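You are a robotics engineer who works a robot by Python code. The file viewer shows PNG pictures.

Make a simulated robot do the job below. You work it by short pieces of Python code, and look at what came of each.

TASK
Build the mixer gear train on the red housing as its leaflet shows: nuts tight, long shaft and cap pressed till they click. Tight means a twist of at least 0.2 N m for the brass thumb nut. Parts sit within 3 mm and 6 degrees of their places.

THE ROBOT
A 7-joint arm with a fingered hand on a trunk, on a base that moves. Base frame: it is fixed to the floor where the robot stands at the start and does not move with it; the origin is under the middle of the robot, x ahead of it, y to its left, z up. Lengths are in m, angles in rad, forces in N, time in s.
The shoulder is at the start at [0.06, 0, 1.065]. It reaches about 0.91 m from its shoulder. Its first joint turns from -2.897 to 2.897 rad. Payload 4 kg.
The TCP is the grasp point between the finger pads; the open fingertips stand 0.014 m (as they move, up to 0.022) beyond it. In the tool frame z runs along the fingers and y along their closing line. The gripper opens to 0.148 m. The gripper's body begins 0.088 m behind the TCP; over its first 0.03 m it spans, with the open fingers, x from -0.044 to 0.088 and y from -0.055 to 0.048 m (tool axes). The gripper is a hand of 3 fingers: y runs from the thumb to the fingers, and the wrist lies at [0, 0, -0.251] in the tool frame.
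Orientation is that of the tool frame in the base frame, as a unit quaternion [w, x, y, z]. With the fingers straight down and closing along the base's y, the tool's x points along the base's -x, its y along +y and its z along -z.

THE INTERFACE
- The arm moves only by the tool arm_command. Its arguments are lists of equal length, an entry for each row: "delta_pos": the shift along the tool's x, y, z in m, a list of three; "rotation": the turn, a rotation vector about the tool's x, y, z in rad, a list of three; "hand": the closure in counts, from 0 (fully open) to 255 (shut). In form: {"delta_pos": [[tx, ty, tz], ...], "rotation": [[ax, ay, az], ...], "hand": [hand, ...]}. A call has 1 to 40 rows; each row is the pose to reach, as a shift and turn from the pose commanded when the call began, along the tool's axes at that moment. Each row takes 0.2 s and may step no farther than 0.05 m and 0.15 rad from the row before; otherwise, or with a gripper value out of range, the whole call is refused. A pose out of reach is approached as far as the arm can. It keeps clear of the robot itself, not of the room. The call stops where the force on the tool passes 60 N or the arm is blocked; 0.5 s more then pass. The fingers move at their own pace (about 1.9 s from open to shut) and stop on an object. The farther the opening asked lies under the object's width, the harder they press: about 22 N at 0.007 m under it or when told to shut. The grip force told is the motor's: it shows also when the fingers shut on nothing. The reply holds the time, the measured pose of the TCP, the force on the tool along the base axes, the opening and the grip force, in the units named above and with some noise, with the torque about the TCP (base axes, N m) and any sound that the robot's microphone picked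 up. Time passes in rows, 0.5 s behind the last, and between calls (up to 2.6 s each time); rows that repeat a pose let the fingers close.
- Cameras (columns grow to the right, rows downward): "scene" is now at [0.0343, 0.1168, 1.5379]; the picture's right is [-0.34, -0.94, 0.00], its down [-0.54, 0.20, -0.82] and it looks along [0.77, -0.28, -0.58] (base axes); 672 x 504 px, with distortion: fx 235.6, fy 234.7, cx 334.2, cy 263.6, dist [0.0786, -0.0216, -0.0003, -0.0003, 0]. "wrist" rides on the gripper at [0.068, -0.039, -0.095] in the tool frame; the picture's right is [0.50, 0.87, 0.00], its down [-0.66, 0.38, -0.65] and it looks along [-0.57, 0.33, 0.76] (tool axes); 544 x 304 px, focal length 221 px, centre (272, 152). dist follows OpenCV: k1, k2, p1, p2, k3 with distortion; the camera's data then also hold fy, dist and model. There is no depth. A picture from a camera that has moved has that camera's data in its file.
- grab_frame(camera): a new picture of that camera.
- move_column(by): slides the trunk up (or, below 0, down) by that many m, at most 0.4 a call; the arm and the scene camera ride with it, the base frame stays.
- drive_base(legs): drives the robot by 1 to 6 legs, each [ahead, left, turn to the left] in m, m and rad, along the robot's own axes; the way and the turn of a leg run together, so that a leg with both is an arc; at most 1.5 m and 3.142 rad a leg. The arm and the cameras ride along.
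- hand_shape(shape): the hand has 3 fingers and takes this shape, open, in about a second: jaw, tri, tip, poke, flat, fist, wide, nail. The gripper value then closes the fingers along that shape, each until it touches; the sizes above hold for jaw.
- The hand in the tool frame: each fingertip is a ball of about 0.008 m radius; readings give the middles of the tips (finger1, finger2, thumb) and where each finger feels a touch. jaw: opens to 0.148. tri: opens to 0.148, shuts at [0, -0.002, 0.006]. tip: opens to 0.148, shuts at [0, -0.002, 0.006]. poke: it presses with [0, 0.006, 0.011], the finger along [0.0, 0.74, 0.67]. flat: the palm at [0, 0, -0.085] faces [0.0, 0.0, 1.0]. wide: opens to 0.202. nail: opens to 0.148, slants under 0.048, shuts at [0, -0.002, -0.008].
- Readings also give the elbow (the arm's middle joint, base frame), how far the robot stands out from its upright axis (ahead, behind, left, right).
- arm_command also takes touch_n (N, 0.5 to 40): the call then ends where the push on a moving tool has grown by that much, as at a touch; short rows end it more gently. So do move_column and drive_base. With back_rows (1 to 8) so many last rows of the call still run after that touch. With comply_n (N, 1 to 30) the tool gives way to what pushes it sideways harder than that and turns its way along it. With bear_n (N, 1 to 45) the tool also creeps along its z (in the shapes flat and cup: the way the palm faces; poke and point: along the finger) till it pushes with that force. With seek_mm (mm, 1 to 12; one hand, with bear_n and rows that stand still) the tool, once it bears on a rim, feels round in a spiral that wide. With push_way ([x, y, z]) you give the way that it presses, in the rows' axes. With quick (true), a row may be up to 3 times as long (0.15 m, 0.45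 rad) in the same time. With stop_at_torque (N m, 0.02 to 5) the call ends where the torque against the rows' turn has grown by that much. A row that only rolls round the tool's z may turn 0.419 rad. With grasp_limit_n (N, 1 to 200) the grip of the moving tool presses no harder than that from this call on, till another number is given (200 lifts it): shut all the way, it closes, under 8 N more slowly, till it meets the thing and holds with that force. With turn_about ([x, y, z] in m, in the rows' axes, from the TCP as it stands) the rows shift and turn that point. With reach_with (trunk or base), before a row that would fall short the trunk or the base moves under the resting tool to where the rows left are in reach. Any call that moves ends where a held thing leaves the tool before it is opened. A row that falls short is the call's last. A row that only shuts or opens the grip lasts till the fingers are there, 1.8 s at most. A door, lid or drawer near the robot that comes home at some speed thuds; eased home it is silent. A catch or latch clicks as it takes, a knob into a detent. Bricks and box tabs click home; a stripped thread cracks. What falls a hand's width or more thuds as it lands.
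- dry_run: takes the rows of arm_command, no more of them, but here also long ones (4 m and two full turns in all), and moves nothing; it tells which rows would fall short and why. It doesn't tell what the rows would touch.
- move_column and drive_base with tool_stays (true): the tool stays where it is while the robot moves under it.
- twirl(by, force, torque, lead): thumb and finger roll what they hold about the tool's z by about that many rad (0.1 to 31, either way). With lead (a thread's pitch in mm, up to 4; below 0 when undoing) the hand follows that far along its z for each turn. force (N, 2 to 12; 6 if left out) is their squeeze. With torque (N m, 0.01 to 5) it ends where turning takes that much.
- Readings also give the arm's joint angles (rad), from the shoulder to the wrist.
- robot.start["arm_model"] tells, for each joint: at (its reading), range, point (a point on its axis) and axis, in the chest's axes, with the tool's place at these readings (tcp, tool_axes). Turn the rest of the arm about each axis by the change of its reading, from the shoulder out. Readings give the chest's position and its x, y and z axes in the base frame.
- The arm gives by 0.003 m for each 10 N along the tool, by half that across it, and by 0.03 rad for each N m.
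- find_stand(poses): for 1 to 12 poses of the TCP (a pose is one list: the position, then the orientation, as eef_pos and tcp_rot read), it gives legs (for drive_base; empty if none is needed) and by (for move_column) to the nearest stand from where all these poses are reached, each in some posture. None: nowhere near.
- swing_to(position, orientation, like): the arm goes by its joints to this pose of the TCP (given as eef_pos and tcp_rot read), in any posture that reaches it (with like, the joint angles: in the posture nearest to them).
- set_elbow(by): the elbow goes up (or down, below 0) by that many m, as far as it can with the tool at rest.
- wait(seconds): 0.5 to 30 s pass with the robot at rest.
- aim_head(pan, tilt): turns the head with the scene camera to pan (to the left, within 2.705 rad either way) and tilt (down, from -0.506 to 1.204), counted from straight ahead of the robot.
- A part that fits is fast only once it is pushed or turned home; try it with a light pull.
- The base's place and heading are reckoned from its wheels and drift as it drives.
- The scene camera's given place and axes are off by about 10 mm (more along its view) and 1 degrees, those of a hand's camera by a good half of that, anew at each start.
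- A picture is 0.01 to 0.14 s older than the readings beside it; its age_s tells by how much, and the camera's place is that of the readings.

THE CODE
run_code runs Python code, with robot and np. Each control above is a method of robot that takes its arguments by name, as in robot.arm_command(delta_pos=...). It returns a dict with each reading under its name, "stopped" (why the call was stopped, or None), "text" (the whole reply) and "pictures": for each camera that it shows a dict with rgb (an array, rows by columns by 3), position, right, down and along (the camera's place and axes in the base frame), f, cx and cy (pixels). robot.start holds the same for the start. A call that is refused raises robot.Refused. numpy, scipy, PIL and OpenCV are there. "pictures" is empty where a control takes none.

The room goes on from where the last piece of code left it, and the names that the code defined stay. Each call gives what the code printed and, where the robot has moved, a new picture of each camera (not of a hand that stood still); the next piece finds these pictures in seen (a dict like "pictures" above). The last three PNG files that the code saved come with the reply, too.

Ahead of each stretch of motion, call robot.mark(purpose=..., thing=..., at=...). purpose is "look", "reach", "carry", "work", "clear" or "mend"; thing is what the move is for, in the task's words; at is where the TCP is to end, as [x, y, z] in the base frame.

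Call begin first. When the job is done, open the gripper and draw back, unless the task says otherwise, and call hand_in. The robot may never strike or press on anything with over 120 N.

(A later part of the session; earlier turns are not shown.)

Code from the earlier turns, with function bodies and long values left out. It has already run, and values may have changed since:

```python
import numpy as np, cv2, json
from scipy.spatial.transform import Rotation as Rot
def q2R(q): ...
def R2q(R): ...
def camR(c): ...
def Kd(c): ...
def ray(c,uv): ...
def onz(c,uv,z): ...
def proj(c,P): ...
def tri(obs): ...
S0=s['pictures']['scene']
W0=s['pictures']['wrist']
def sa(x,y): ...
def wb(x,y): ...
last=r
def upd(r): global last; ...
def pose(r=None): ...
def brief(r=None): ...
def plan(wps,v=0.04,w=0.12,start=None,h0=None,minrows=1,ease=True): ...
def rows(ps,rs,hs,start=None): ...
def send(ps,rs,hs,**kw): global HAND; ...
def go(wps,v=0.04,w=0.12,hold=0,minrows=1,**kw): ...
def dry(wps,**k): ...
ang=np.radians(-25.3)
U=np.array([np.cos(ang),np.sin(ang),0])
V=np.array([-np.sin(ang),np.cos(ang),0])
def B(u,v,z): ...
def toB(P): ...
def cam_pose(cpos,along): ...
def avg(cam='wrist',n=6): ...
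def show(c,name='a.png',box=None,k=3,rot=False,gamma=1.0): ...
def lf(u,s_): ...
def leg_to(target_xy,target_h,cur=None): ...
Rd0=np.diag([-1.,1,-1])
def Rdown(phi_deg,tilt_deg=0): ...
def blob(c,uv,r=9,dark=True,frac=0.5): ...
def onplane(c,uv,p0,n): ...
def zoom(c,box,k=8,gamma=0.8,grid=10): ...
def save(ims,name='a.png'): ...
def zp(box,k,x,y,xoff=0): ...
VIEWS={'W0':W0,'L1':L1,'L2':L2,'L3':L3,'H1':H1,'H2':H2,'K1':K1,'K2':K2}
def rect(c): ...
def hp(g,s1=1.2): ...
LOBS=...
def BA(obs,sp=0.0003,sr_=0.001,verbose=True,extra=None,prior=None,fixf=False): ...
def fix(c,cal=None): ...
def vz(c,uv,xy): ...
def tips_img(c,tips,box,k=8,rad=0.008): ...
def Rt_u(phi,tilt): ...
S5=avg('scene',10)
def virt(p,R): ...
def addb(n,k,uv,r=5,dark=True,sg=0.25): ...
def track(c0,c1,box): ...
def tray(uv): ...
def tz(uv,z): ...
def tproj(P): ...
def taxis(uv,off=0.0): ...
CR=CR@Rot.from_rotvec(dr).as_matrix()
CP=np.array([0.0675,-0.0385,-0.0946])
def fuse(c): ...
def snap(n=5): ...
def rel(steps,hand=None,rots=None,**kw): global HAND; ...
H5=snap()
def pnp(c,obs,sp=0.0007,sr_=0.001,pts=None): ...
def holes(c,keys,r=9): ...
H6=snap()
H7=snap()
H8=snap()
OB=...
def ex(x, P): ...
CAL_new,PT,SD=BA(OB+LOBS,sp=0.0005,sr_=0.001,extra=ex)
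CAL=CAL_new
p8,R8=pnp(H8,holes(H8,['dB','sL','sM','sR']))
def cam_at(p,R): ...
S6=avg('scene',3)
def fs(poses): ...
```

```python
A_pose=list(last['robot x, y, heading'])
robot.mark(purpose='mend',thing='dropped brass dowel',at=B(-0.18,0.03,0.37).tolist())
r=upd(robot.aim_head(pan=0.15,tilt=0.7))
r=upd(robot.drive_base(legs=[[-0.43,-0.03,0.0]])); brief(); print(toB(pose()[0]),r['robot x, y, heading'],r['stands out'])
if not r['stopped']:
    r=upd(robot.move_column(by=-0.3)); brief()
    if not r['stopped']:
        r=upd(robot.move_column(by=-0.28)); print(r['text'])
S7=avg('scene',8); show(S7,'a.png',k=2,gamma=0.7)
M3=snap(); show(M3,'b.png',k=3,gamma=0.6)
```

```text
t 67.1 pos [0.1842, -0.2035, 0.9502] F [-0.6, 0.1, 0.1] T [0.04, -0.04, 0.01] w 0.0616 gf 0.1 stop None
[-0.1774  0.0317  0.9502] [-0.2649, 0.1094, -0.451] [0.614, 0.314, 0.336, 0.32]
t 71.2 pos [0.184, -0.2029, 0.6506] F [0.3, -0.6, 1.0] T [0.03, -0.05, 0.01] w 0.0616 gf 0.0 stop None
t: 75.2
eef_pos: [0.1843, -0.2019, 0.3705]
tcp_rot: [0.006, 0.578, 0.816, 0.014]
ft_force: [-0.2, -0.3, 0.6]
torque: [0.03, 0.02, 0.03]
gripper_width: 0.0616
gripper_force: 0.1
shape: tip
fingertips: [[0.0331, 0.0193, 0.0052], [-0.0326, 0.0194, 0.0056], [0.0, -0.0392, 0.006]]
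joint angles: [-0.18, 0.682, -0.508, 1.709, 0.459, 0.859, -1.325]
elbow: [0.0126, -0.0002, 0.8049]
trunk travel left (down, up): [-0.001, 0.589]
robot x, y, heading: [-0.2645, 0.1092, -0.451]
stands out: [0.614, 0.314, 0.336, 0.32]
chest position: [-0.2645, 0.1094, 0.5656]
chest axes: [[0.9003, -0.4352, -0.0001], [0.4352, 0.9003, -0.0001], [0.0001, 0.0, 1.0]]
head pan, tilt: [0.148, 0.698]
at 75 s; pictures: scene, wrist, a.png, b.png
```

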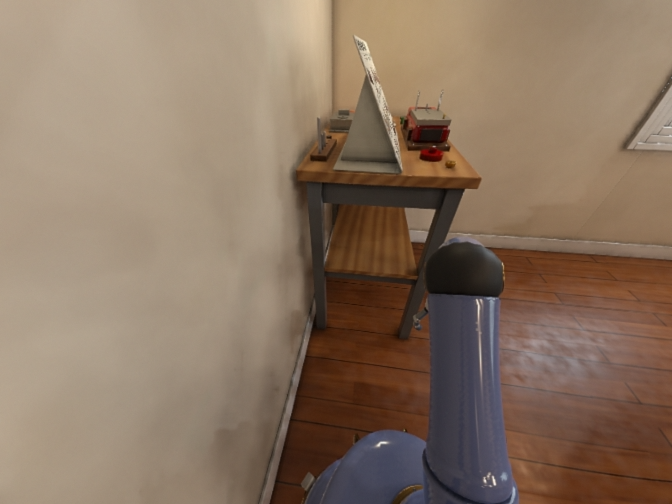

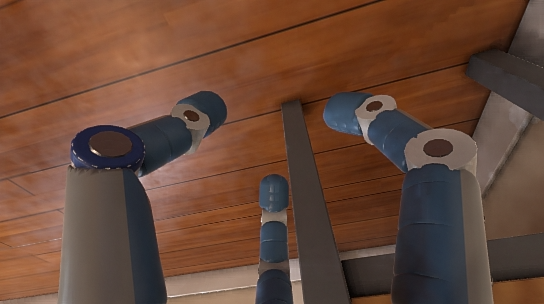

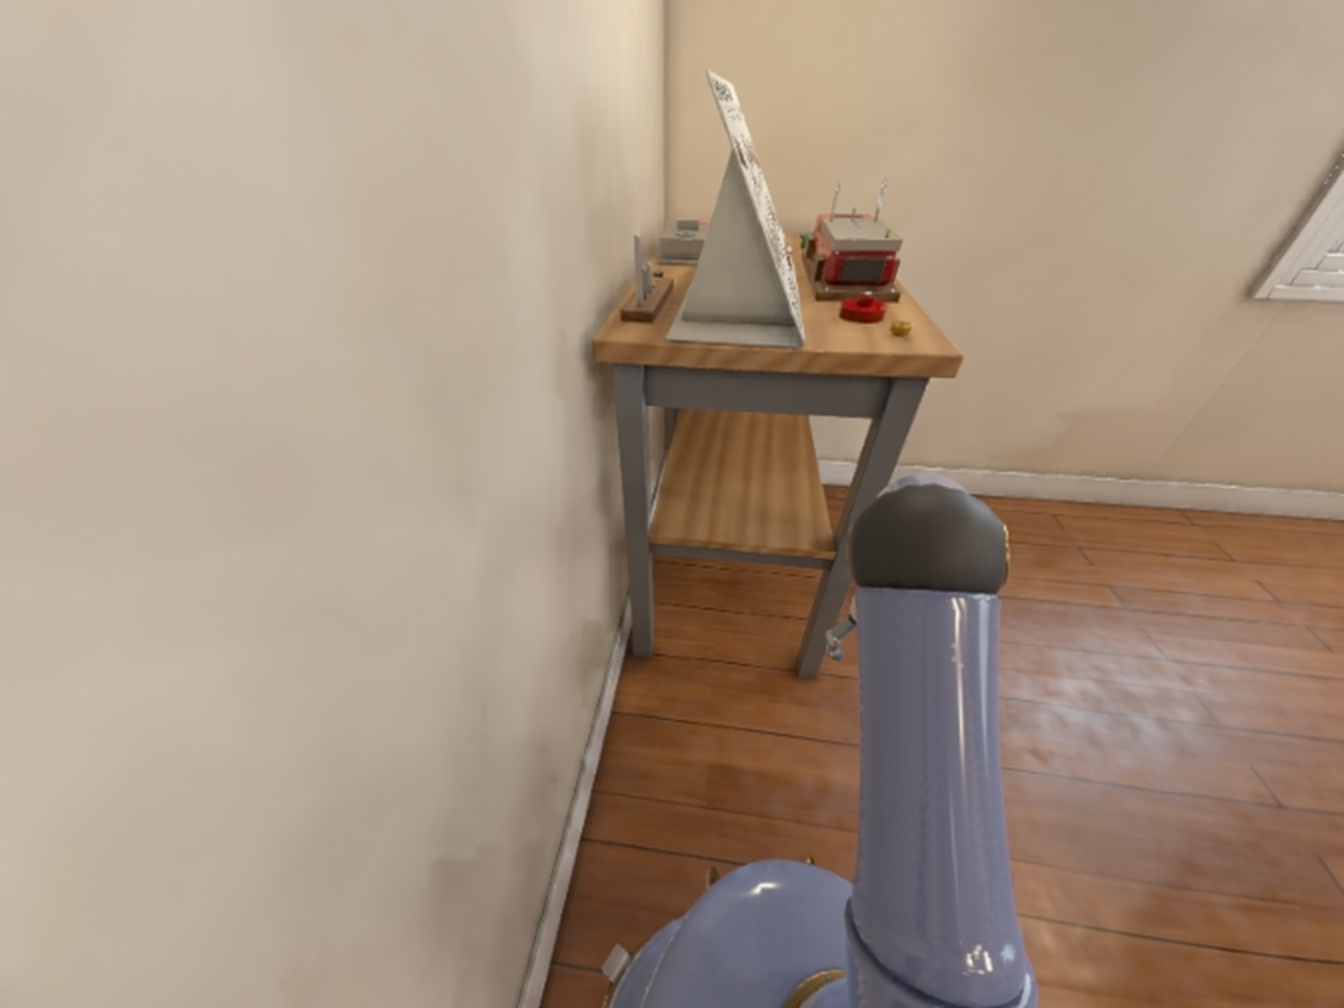

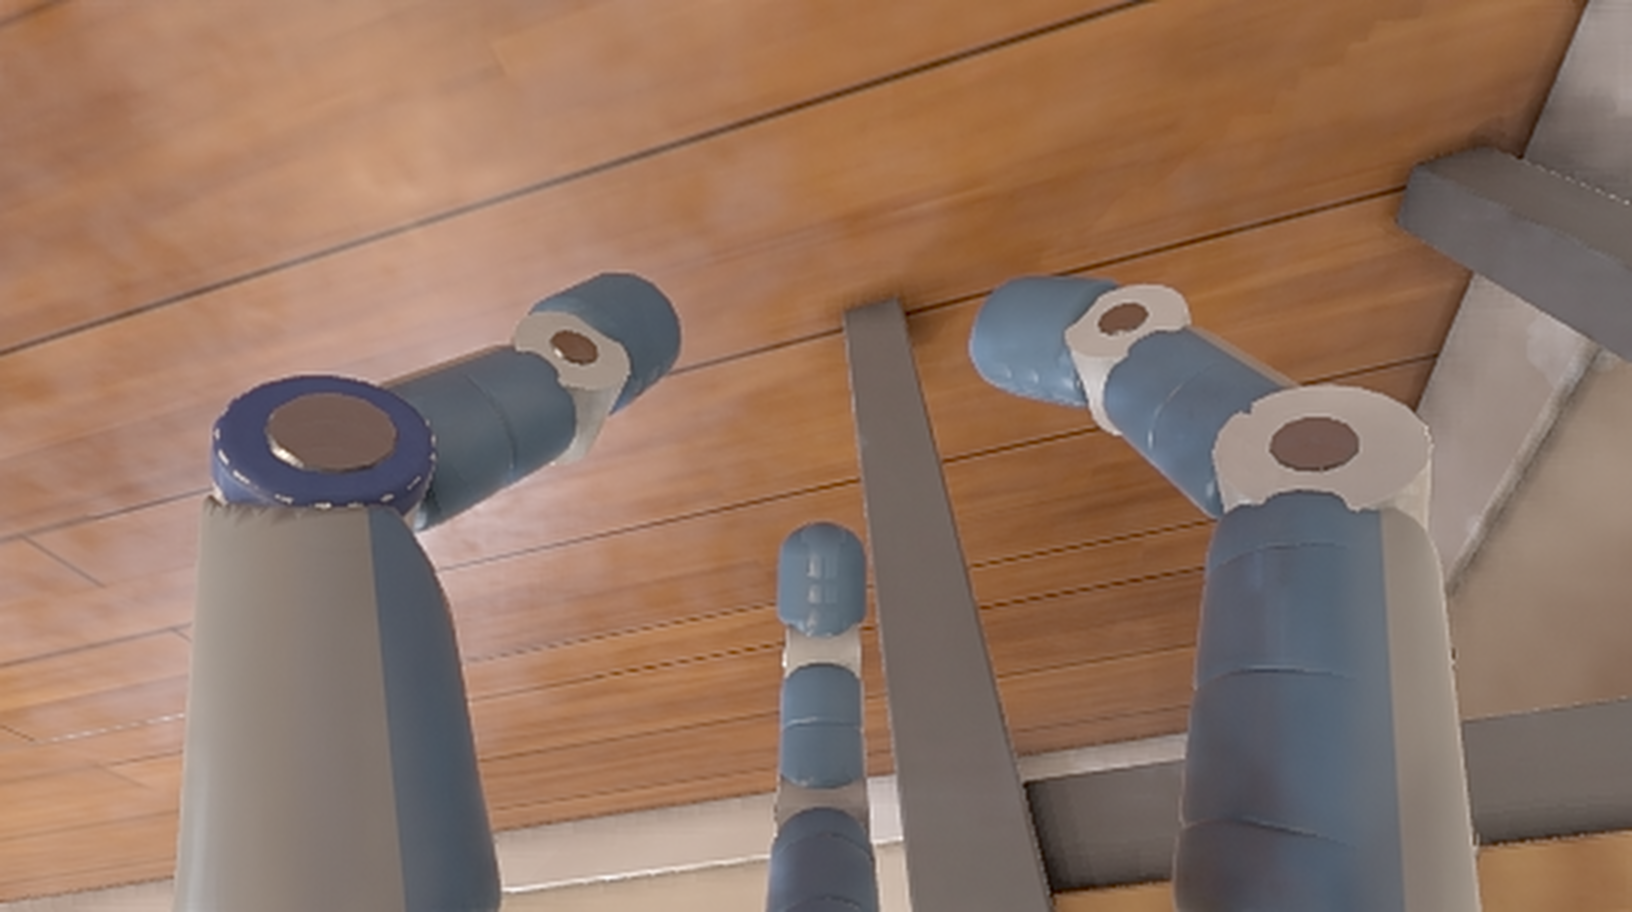

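```python
cpos=B(-0.17,0.22,0.25)
pt,Rt=cam_pose(cpos,B(0.35,0.42,0.04)-cpos)
print(toB(pt),toB(pt-0.251*Rt[:,2]))
wps=[(pt,Rt,0)]
d=dry(wps)
if 'every row' in d['text']:
    robot.mark(purpose='mend',thing='dropped brass dowel',at=pt.tolist())
    r=go(wps); print(toB(r['elbow']))
    M4=snap(); show(M4,'a.png',k=3,gamma=0.7)
```

```text
[-0.0639  0.2603  0.204 ] [-0.1759  0.2174  0.4245]
every row is in reach
fingertips at the last pose, as now bent (base frame): [[0.373, -0.012, 0.19], [0.421, -0.049, 0.217], [0.368, -0.078, 0.189]]
t 77.5 pos [0.3838, -0.0459, 0.2041] F [0.0, -0.4, 0.6] T [0.02, 0.02, 0.0] w 0.1333 gf 0.0 stop None
   | joints allow a turn about the tool's z of: [6.283, -4.014]
[-0.346   0.1569  0.6931]
at 78 s; pictures: scene, wrist, a.png
```

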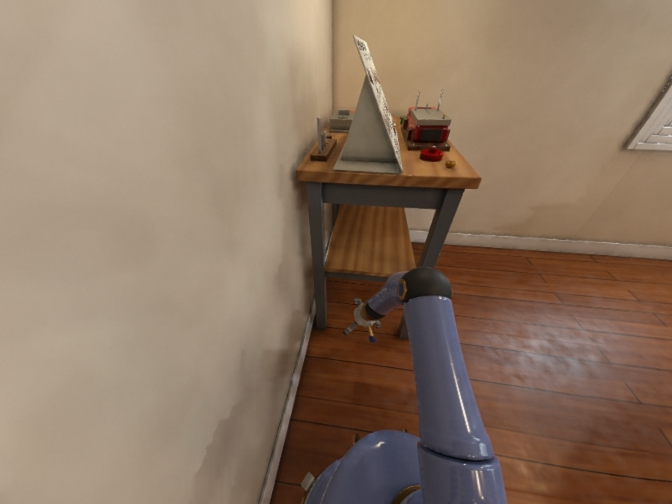

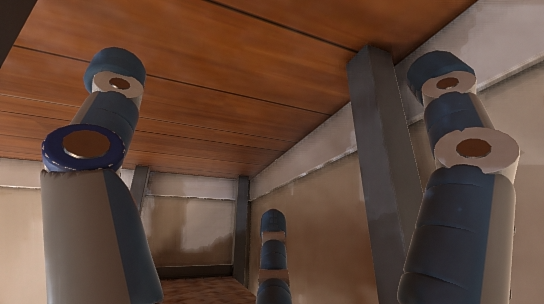

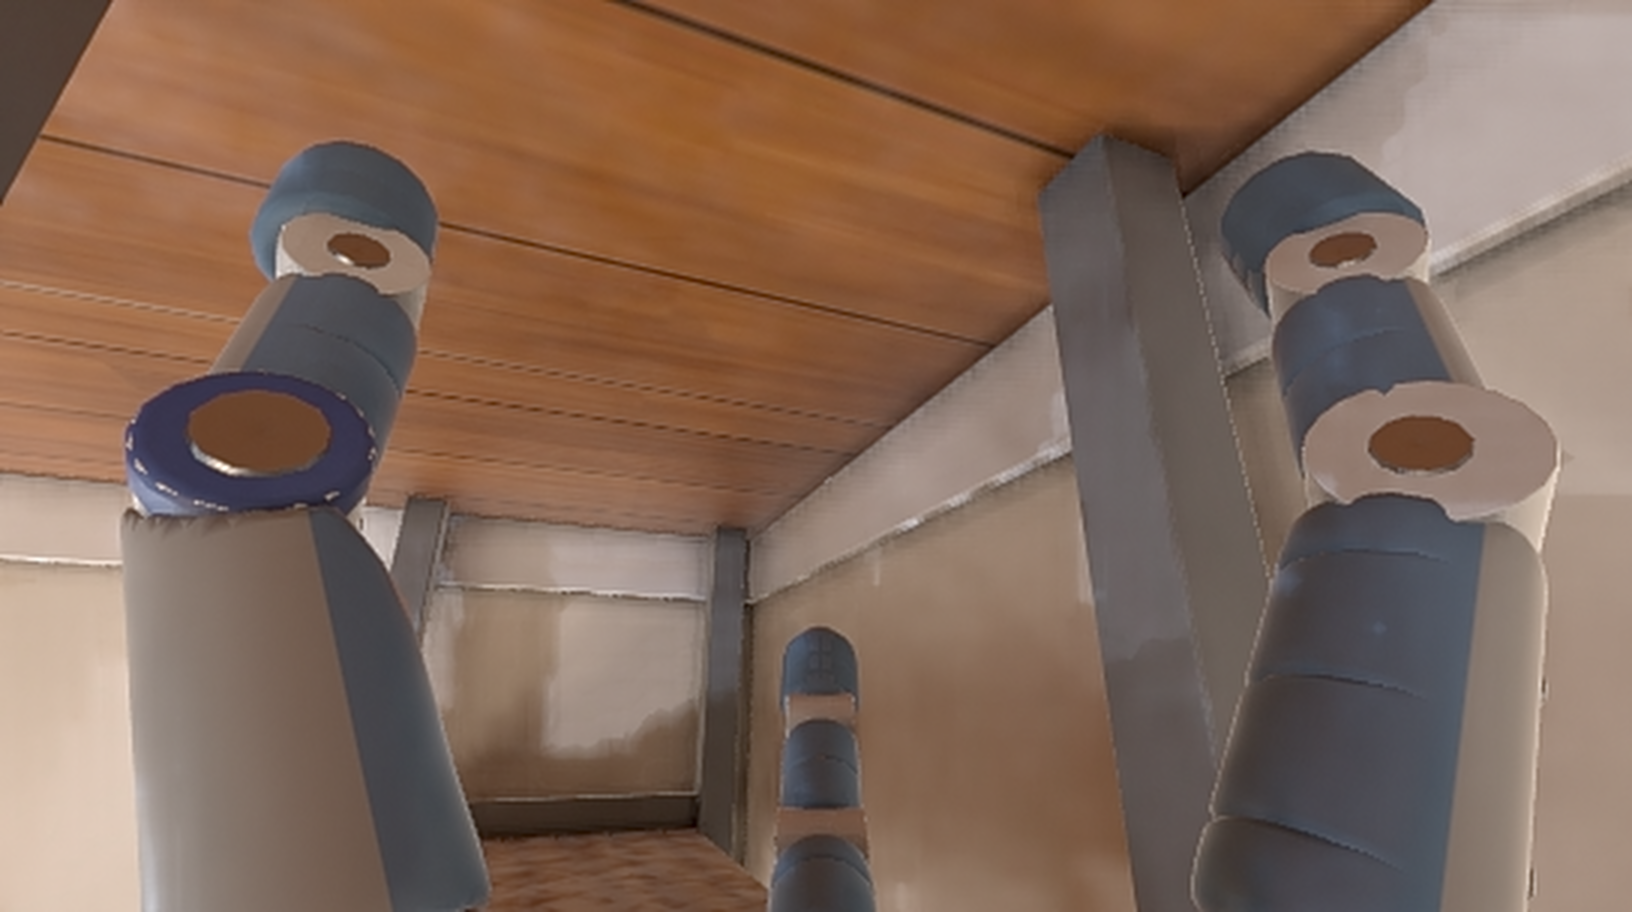

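```python
M4=snap(16)
save(zoom(M4,(225,80,375,215),9,0.6,20),'a.png')
S7=avg('scene',16)
save(zoom(S7,(285,80,490,200),7,0.7,20),'b.png')
save(zoom(S7,(290,190,440,345),8,0.55,20),'c.png')
print(toB(onplane(fix(M4),wb(915,523),B(0,0.5,0),V)),toB(onz(fix(M4),wb(1050,305),0)),toB(onz(fix(M4),wb(1185,195),0)))
```

```text
[0.3186 0.5    0.1016] [0.1239 0.498  0.    ] [0.0157 0.4951 0.    ]
at 78 s; pictures: a.png, b.png, c.png
```

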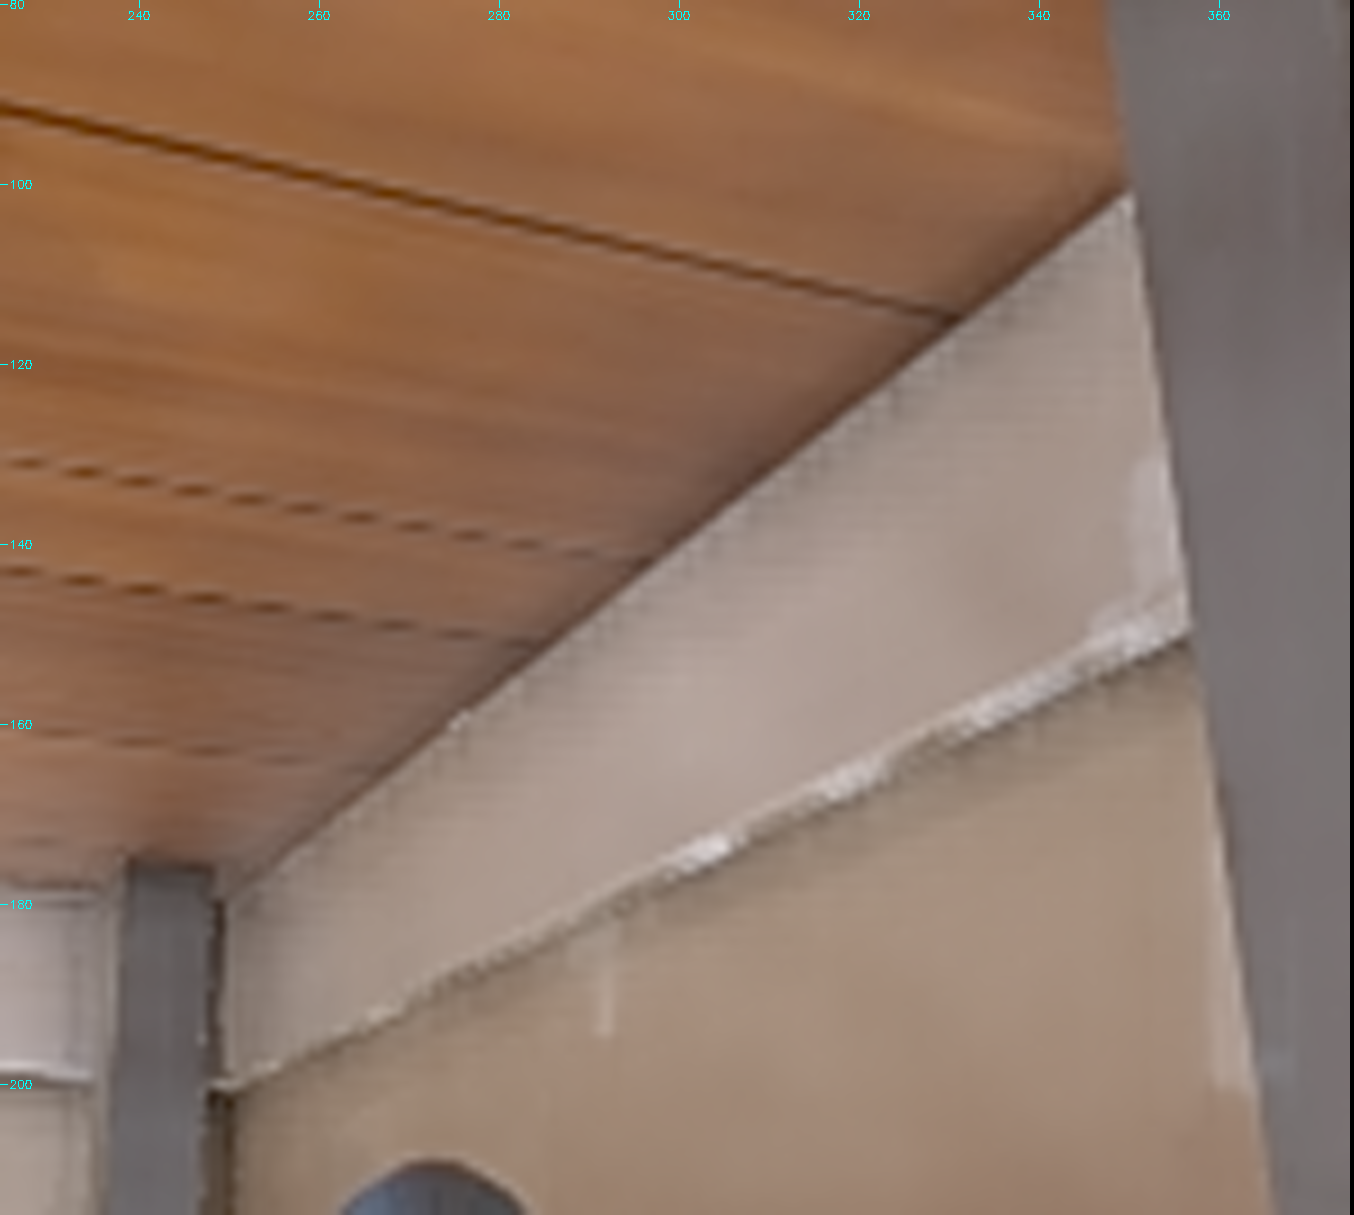

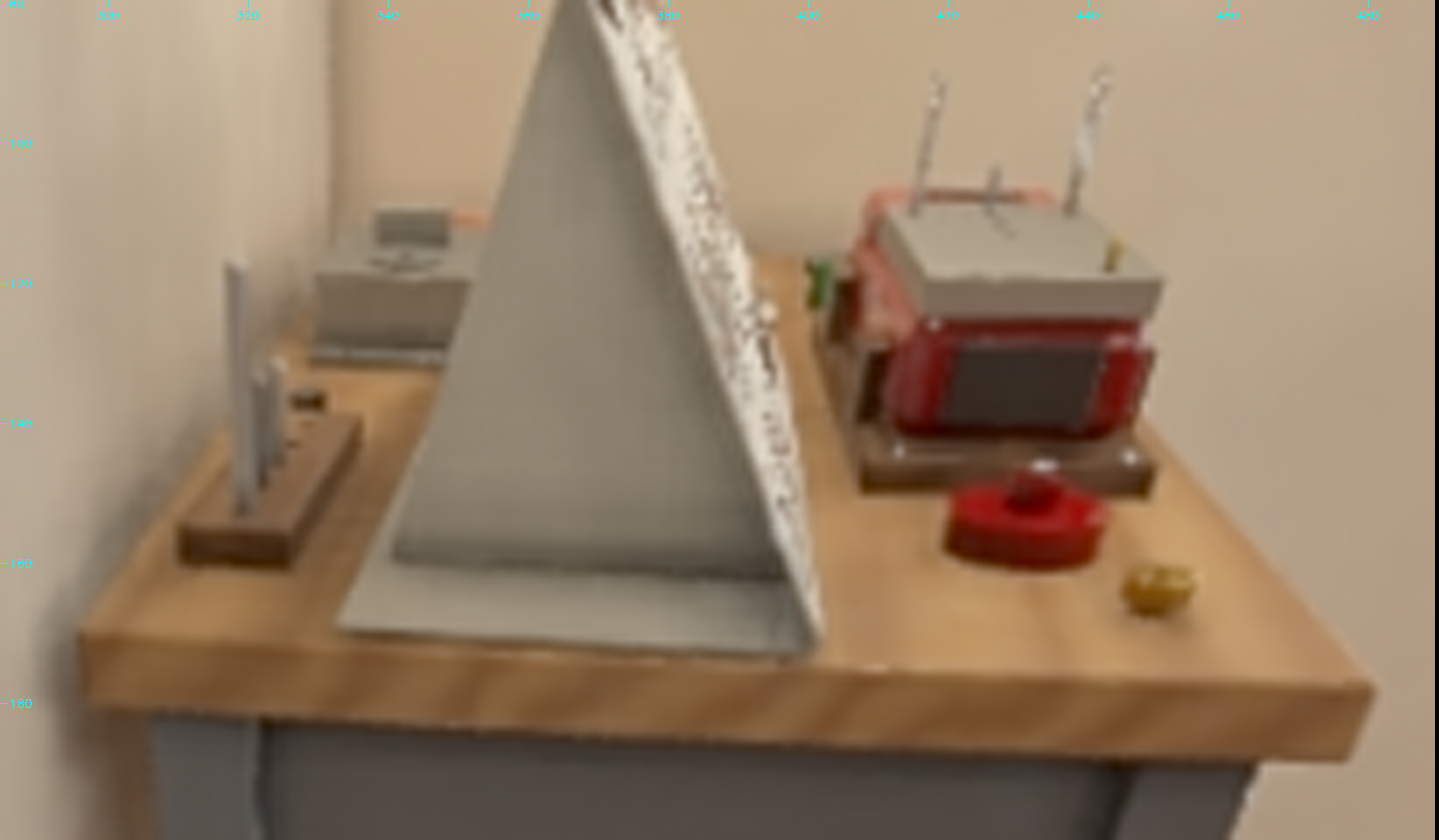

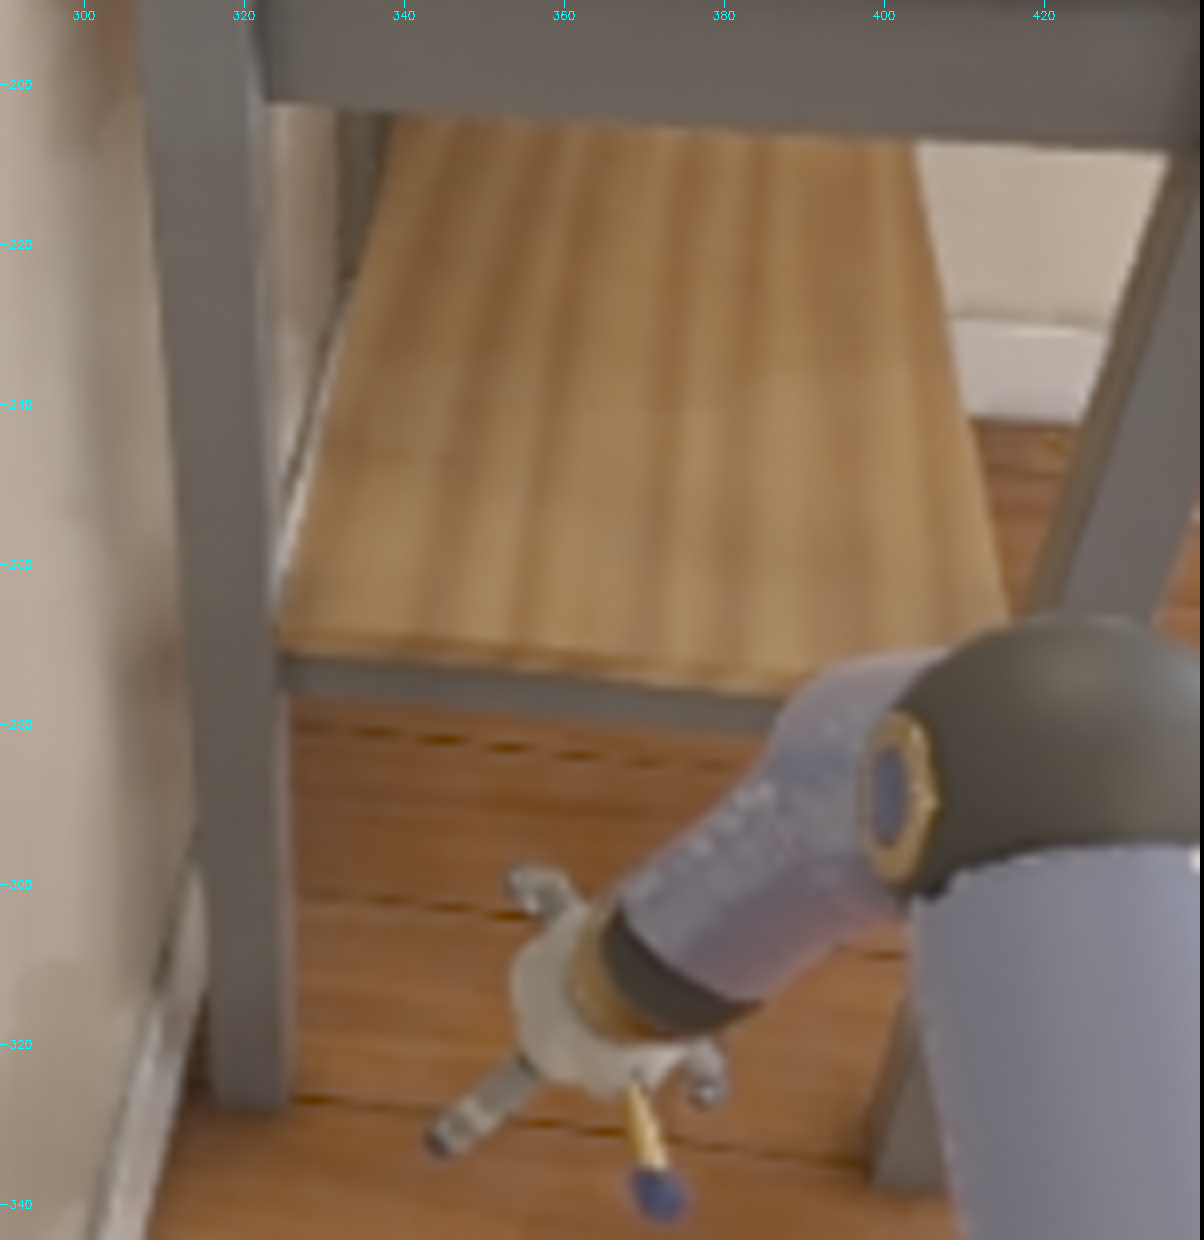

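```python
P=onz(S7,(421.5,245),0.003); print(toB(P),proj(fix(M4),P),proj(fix(M3),P))
def enh(im):
    im=im.astype(np.float32);lo,hi=np.percentile(im,0.5),np.percentile(im,99.8);return np.clip((im-lo)/(hi-lo)*255,0,255).astype(np.uint8)
save([enh(zoom(S7,(405,235,435,260),24,0.8,0))],'a.png')
save([enh(zoom(M4,(0,110,160,200),8,0.7,20))],'b.png')
save([enh(zoom(M3,(150,200,410,304),5,0.7,20))],'c.png')
```

```text
[ 0.8337 -0.1505  0.003 ] [[ 85.5723 163.9152]] [[286.2893 257.6997]]
at 78 s; pictures: a.png, b.png, c.png
```

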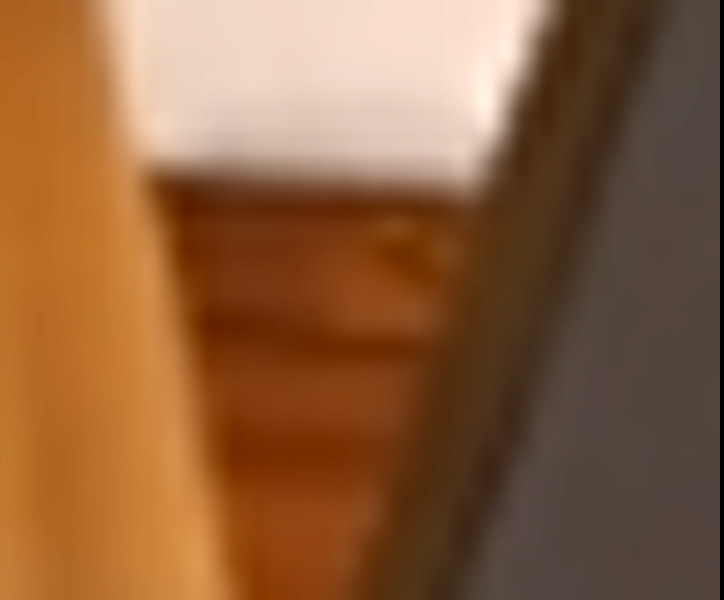

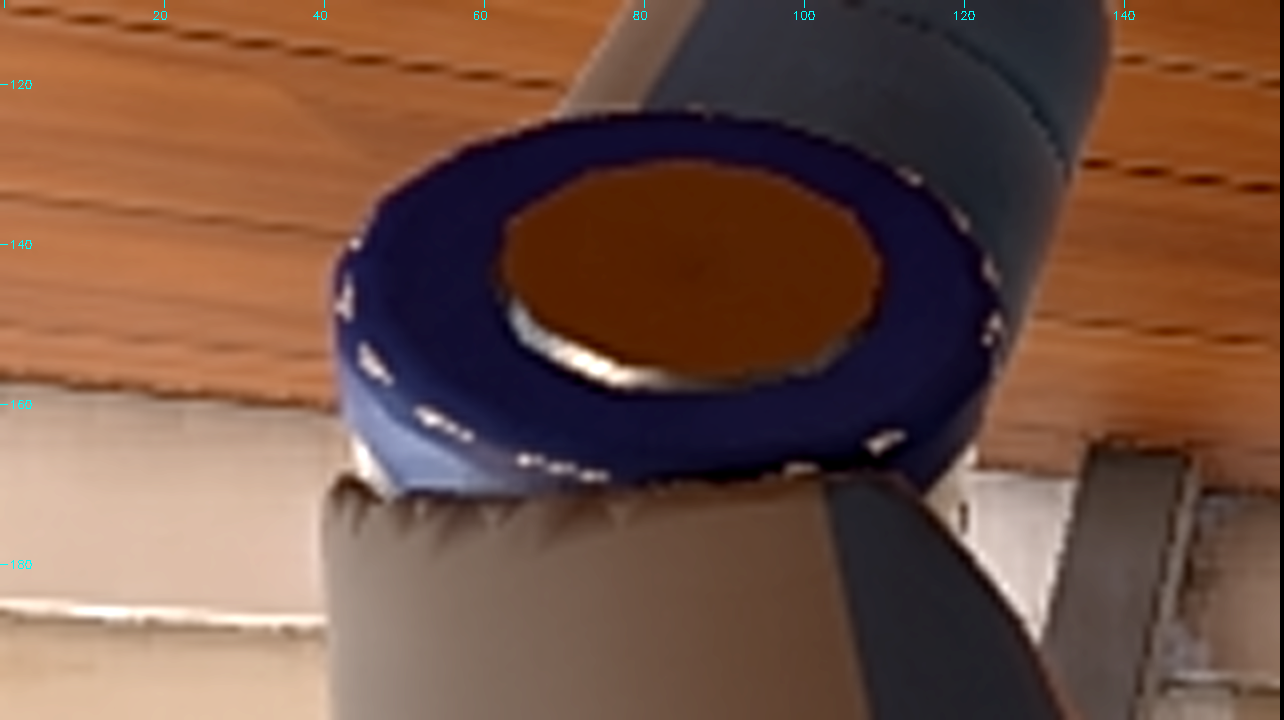

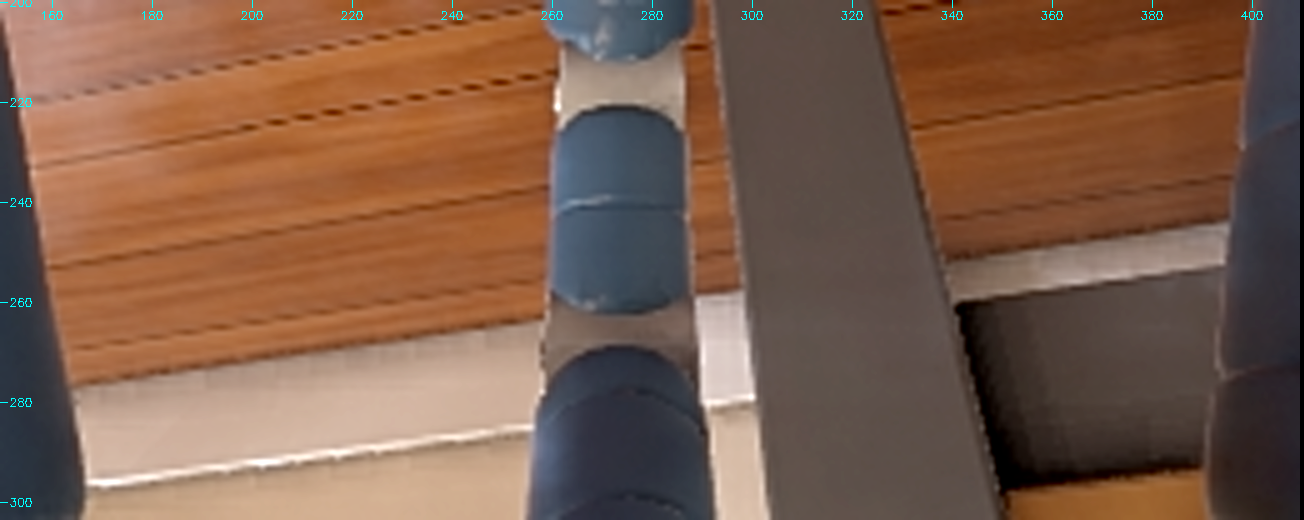

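```python
def rb(): 
    x=last['robot x, y, heading']; return toB([x[0],x[1],0])[:2],np.degrees(x[2]-ang)
c0,h0=rb(); print(c0,h0)
pt=B(c0[0]+0.46,c0[1],0.30)
wps=[(pt,Rdown(0,10),0)]
d=dry(wps)
if 'every row' in d['text']:
    robot.mark(purpose='mend',thing='dropped brass dowel',at=B(0.64,-0.41,0.30).tolist())
    r=go(wps); print(r['stands out'])
    def legs_for(pts):
        cur=list(last['robot x, y, heading']);L=[]
        for u,v,h in pts:
            P=B(u,v,0);hh=ang+np.radians(h);L.append(leg_to(P,hh,cur));cur=[P[0],P[1],hh]
        return L
    L=legs_for([(-0.56,-0.16,0),(-0.19,-0.345,0),(0.18,-0.42,0)]);print(L)
    r=upd(robot.drive_base(legs=L)); brief(); print(rb())
    S8=avg('scene',8); show(S8,'a.png',k=2,gamma=0.7)
    M5=snap(); show(M5,'b.png',k=3,gamma=0.7)
```

```text
[-0.7167  0.1227] -0.5403965604001276
every row is in reach
fingertips at the last pose, as now bent (base frame): [[0.147, -0.008, 0.286], [0.225, -0.122, 0.307], [0.087, -0.135, 0.285]]
t 79.8 pos [0.1539, -0.0871, 0.2976] F [0.4, -0.7, 0.7] T [0.01, 0.01, -0.02] w 0.1475 gf 0.2 stop None
   | joints allow a turn about the tool's z of: [5.236, -3.142]
[0.555, 0.314, 0.336, 0.32]
[[0.15800682870971544, -0.2819506813784678, 0.009431699245434633], [0.37, -0.18499999999999994, 0.0], [0.37000000000000005, -0.07500000000000004, 0.0]]
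t 86.8 pos [0.7348, -0.9573, 0.2978] F [0.1, -0.6, 0.3] T [-0.02, 0.02, 0.01] w 0.1475 gf 0.0 stop None
(array([ 0.1781, -0.4203]), np.float64(-0.19662188332163338))
at 87 s; pictures: scene, wrist, a.png, b.png
```

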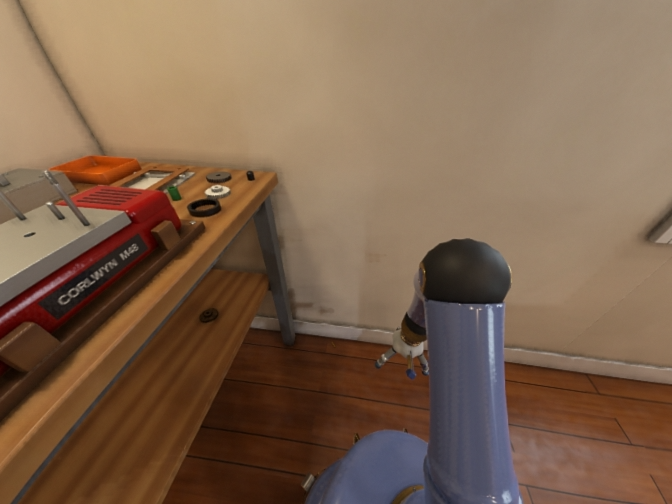

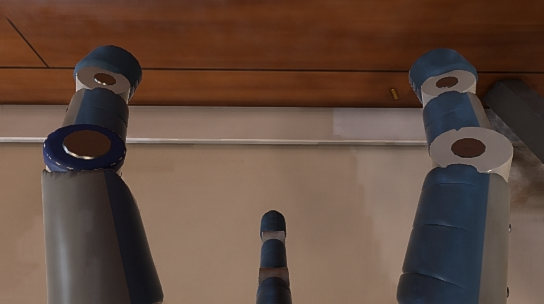

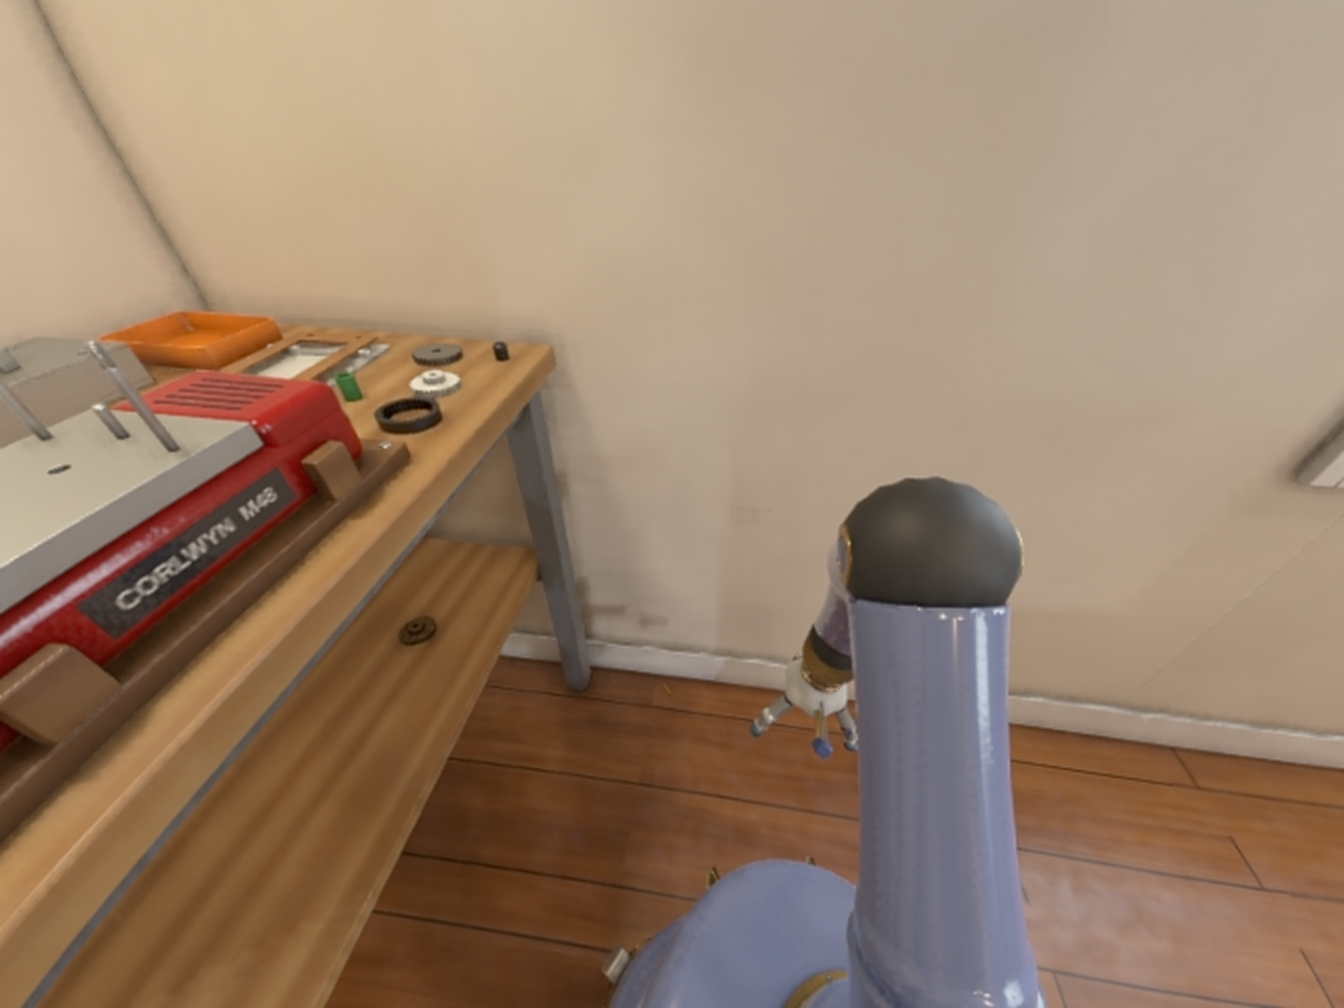

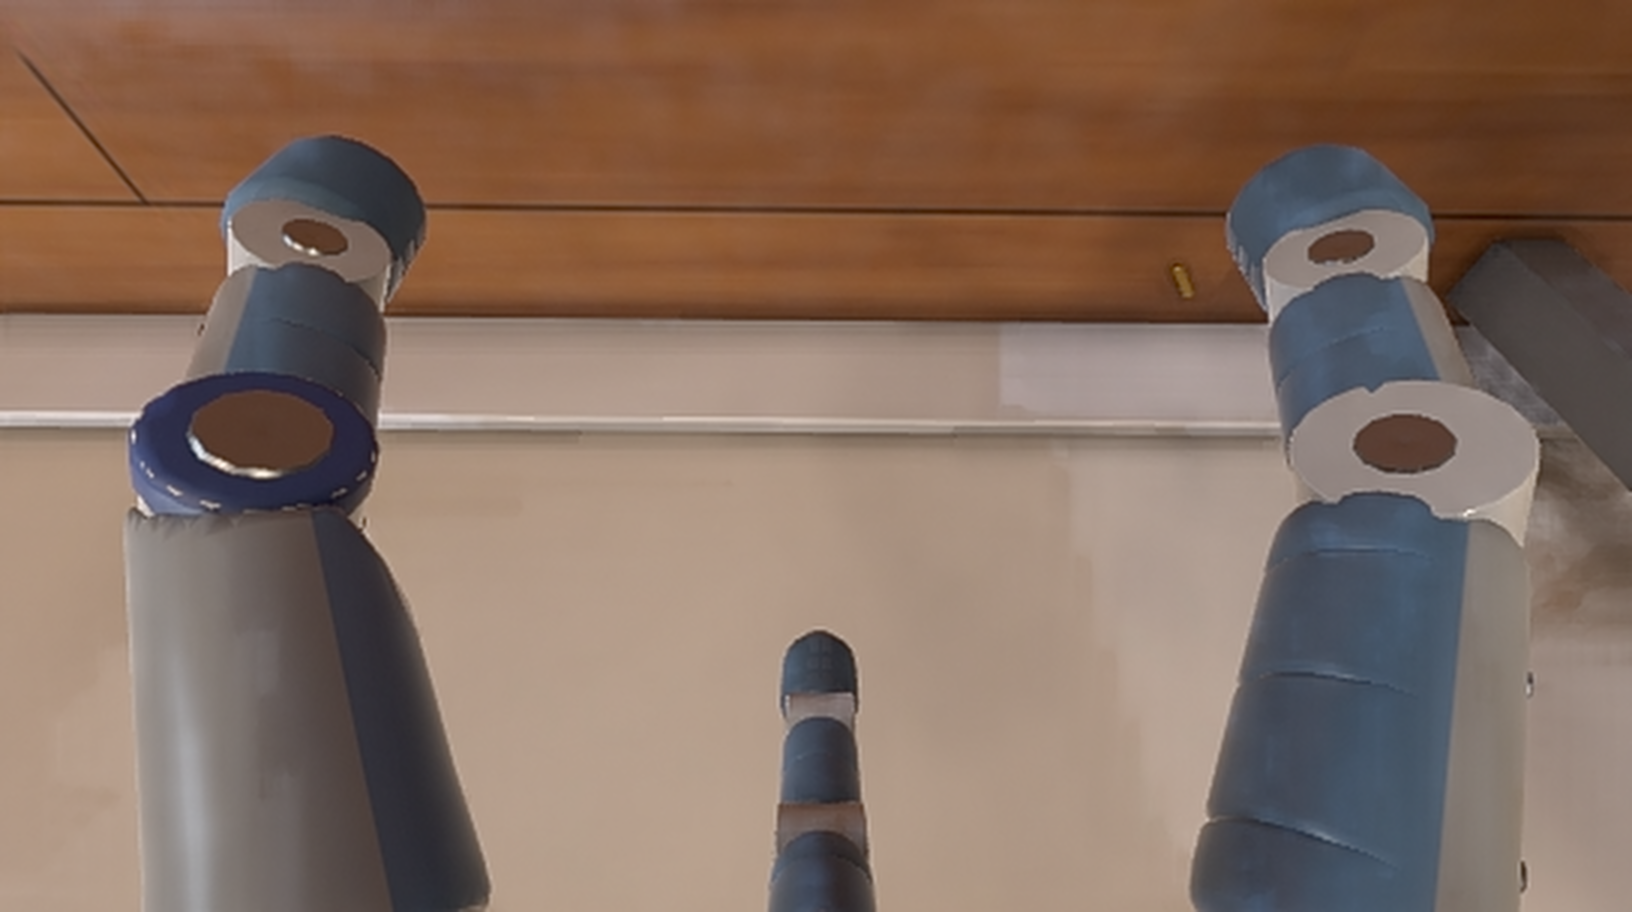

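```python
save([zoom(M5,(380,78,410,110),20,0.7,5),zoom(S8,(190,300,228,330),20,0.55,10)],'a.png')
c=fix(M5)
a,b=onz(c,wb(1176,265),0.003),onz(c,wb(1188,296),0.003)
print(toB(a),toB(b),np.linalg.norm(a-b),np.degrees(np.arctan2(*(toB(b)-toB(a))[1::-1])))
print('skirting foot',[toB(onz(c,wb(*p),0)) for p in [(500,317),(1000,322),(1250,324)]])
ub=toB(onz(c,wb(1000,322),0))[0]
print('skirting top',toB(onplane(c,wb(900,422),B(ub,0,0),U)),toB(onz(c,wb(900,435),0.1)))
print('leg',[toB(onz(c,wb(*p),0)) for p in [(1447,297),(1497,240),(1560,240)]])
print('scene dowel',toB(onz(S8,(333.5,344.5),0.003)),'shelf gear',toB(onz(S8,(208.5,315.5),0.36)),np.linalg.norm(onz(S8,(199,317),0.36)-onz(S8,(218,314),0.36)))
print('bench corner',toB(onz(S8,(277,174),0.80)))
```

```text
[ 0.8049 -0.1749  0.003 ] [ 0.8297 -0.1556  0.003 ] 0.0314485740144097 37.9967157241592
skirting foot [array([ 0.8598, -0.6408, -0.    ]), array([ 0.8574, -0.2792,  0.    ]), array([ 0.8558, -0.0972,  0.    ])]
skirting top [ 0.8574 -0.3597  0.0989] [ 0.8687 -0.3585  0.1   ]
leg [array([0.8293, 0.0276, 0.    ]), array([0.7843, 0.0257, 0.    ]), array([0.7835, 0.0663, 0.    ])]
scene dowel [ 0.827  -0.1586  0.003 ] shelf gear [0.6638 0.2499 0.36  ] 0.05940062820050002
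bench corner [ 0.8352 -0.0046  0.8   ]
at 87 s; pictures: a.png
```

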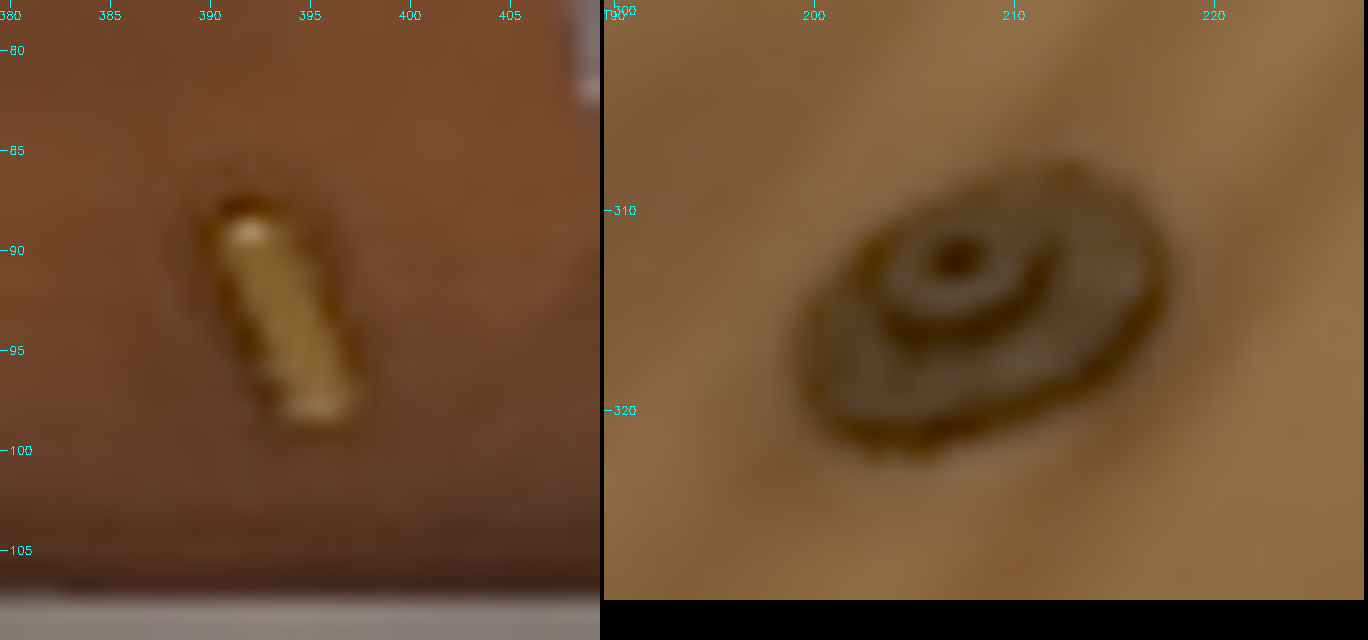

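```python
def Ry(ydeg,lean=0,lean_dir=0):
    """tool down, its +y along the bench angle ydeg; the fingers lean by `lean` toward the bench angle lean_dir"""
    R=Rot.from_euler('z',ang+np.radians(ydeg-90)).as_matrix()@Rd0
    a=ang+np.radians(lean_dir)
    return Rot.from_rotvec(np.array([np.sin(a),-np.cos(a),0])*np.radians(lean)).as_matrix()@R
print(Ry(60)-Rdown(0))
fs([(B(0.806,-0.175,0.003),Ry(38))])
pt=B(0.745,-0.195,0.16)
wps=[(pt,Ry(50,8),200)]
d=dry(wps)
if 'every row' in d['text']:
    robot.mark(purpose='mend',thing='dropped brass dowel',at=pt.tolist())
    r=upd(robot.hand_shape(shape='nail')); HAND=0
    r=go(wps); print(r['fingertips'])
    r=upd(robot.drive_base(legs=legs_for([(0.335,-0.385,15)]),tool_stays=True)); brief(); print(rb(),r['fingertips'])
    M6=snap(); show(M6,'a.png',k=3,gamma=0.7)
    S9=avg('scene',4); show(S9,'b.png',box=(250,200,550,450),k=4,gamma=0.7)
```

```text
[[0. 0. 0.]
 [0. 0. 0.]
 [0. 0. 0.]]
legs: [[0.15, 0.15, 0.0]]
by: 0.0
every row is in reach
fingertips at the last pose, as now bent (base frame): [[0.929, -0.722, 0.151], [0.988, -0.851, 0.166], [0.847, -0.838, 0.147]]
t 90.7 pos [0.9197, -0.8024, 0.1618] F [0.3, 0.0, 0.0] T [0.01, -0.02, -0.01] w 0.0318 gf 0.0 stop None
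   | joints allow a turn about the tool's z of: [4.189, -3.316]
[[0.0198, 0.0121, -0.0079], [-0.0197, 0.0127, -0.0082], [0.0003, -0.0243, -0.0081]]
t 94.5 pos [0.9242, -0.8013, 0.161] F [0.6, 0.0, -0.2] T [0.02, 0.02, -0.03] w 0.0318 gf 0.0 stop None
(array([ 0.3385, -0.3791]), np.float64(15.502421703262923)) [[0.0207, 0.0126, -0.0084], [-0.0214, 0.0117, -0.0076], [0.0003, -0.0243, -0.0081]]
at 95 s; pictures: scene, wrist, a.png, b.png
```

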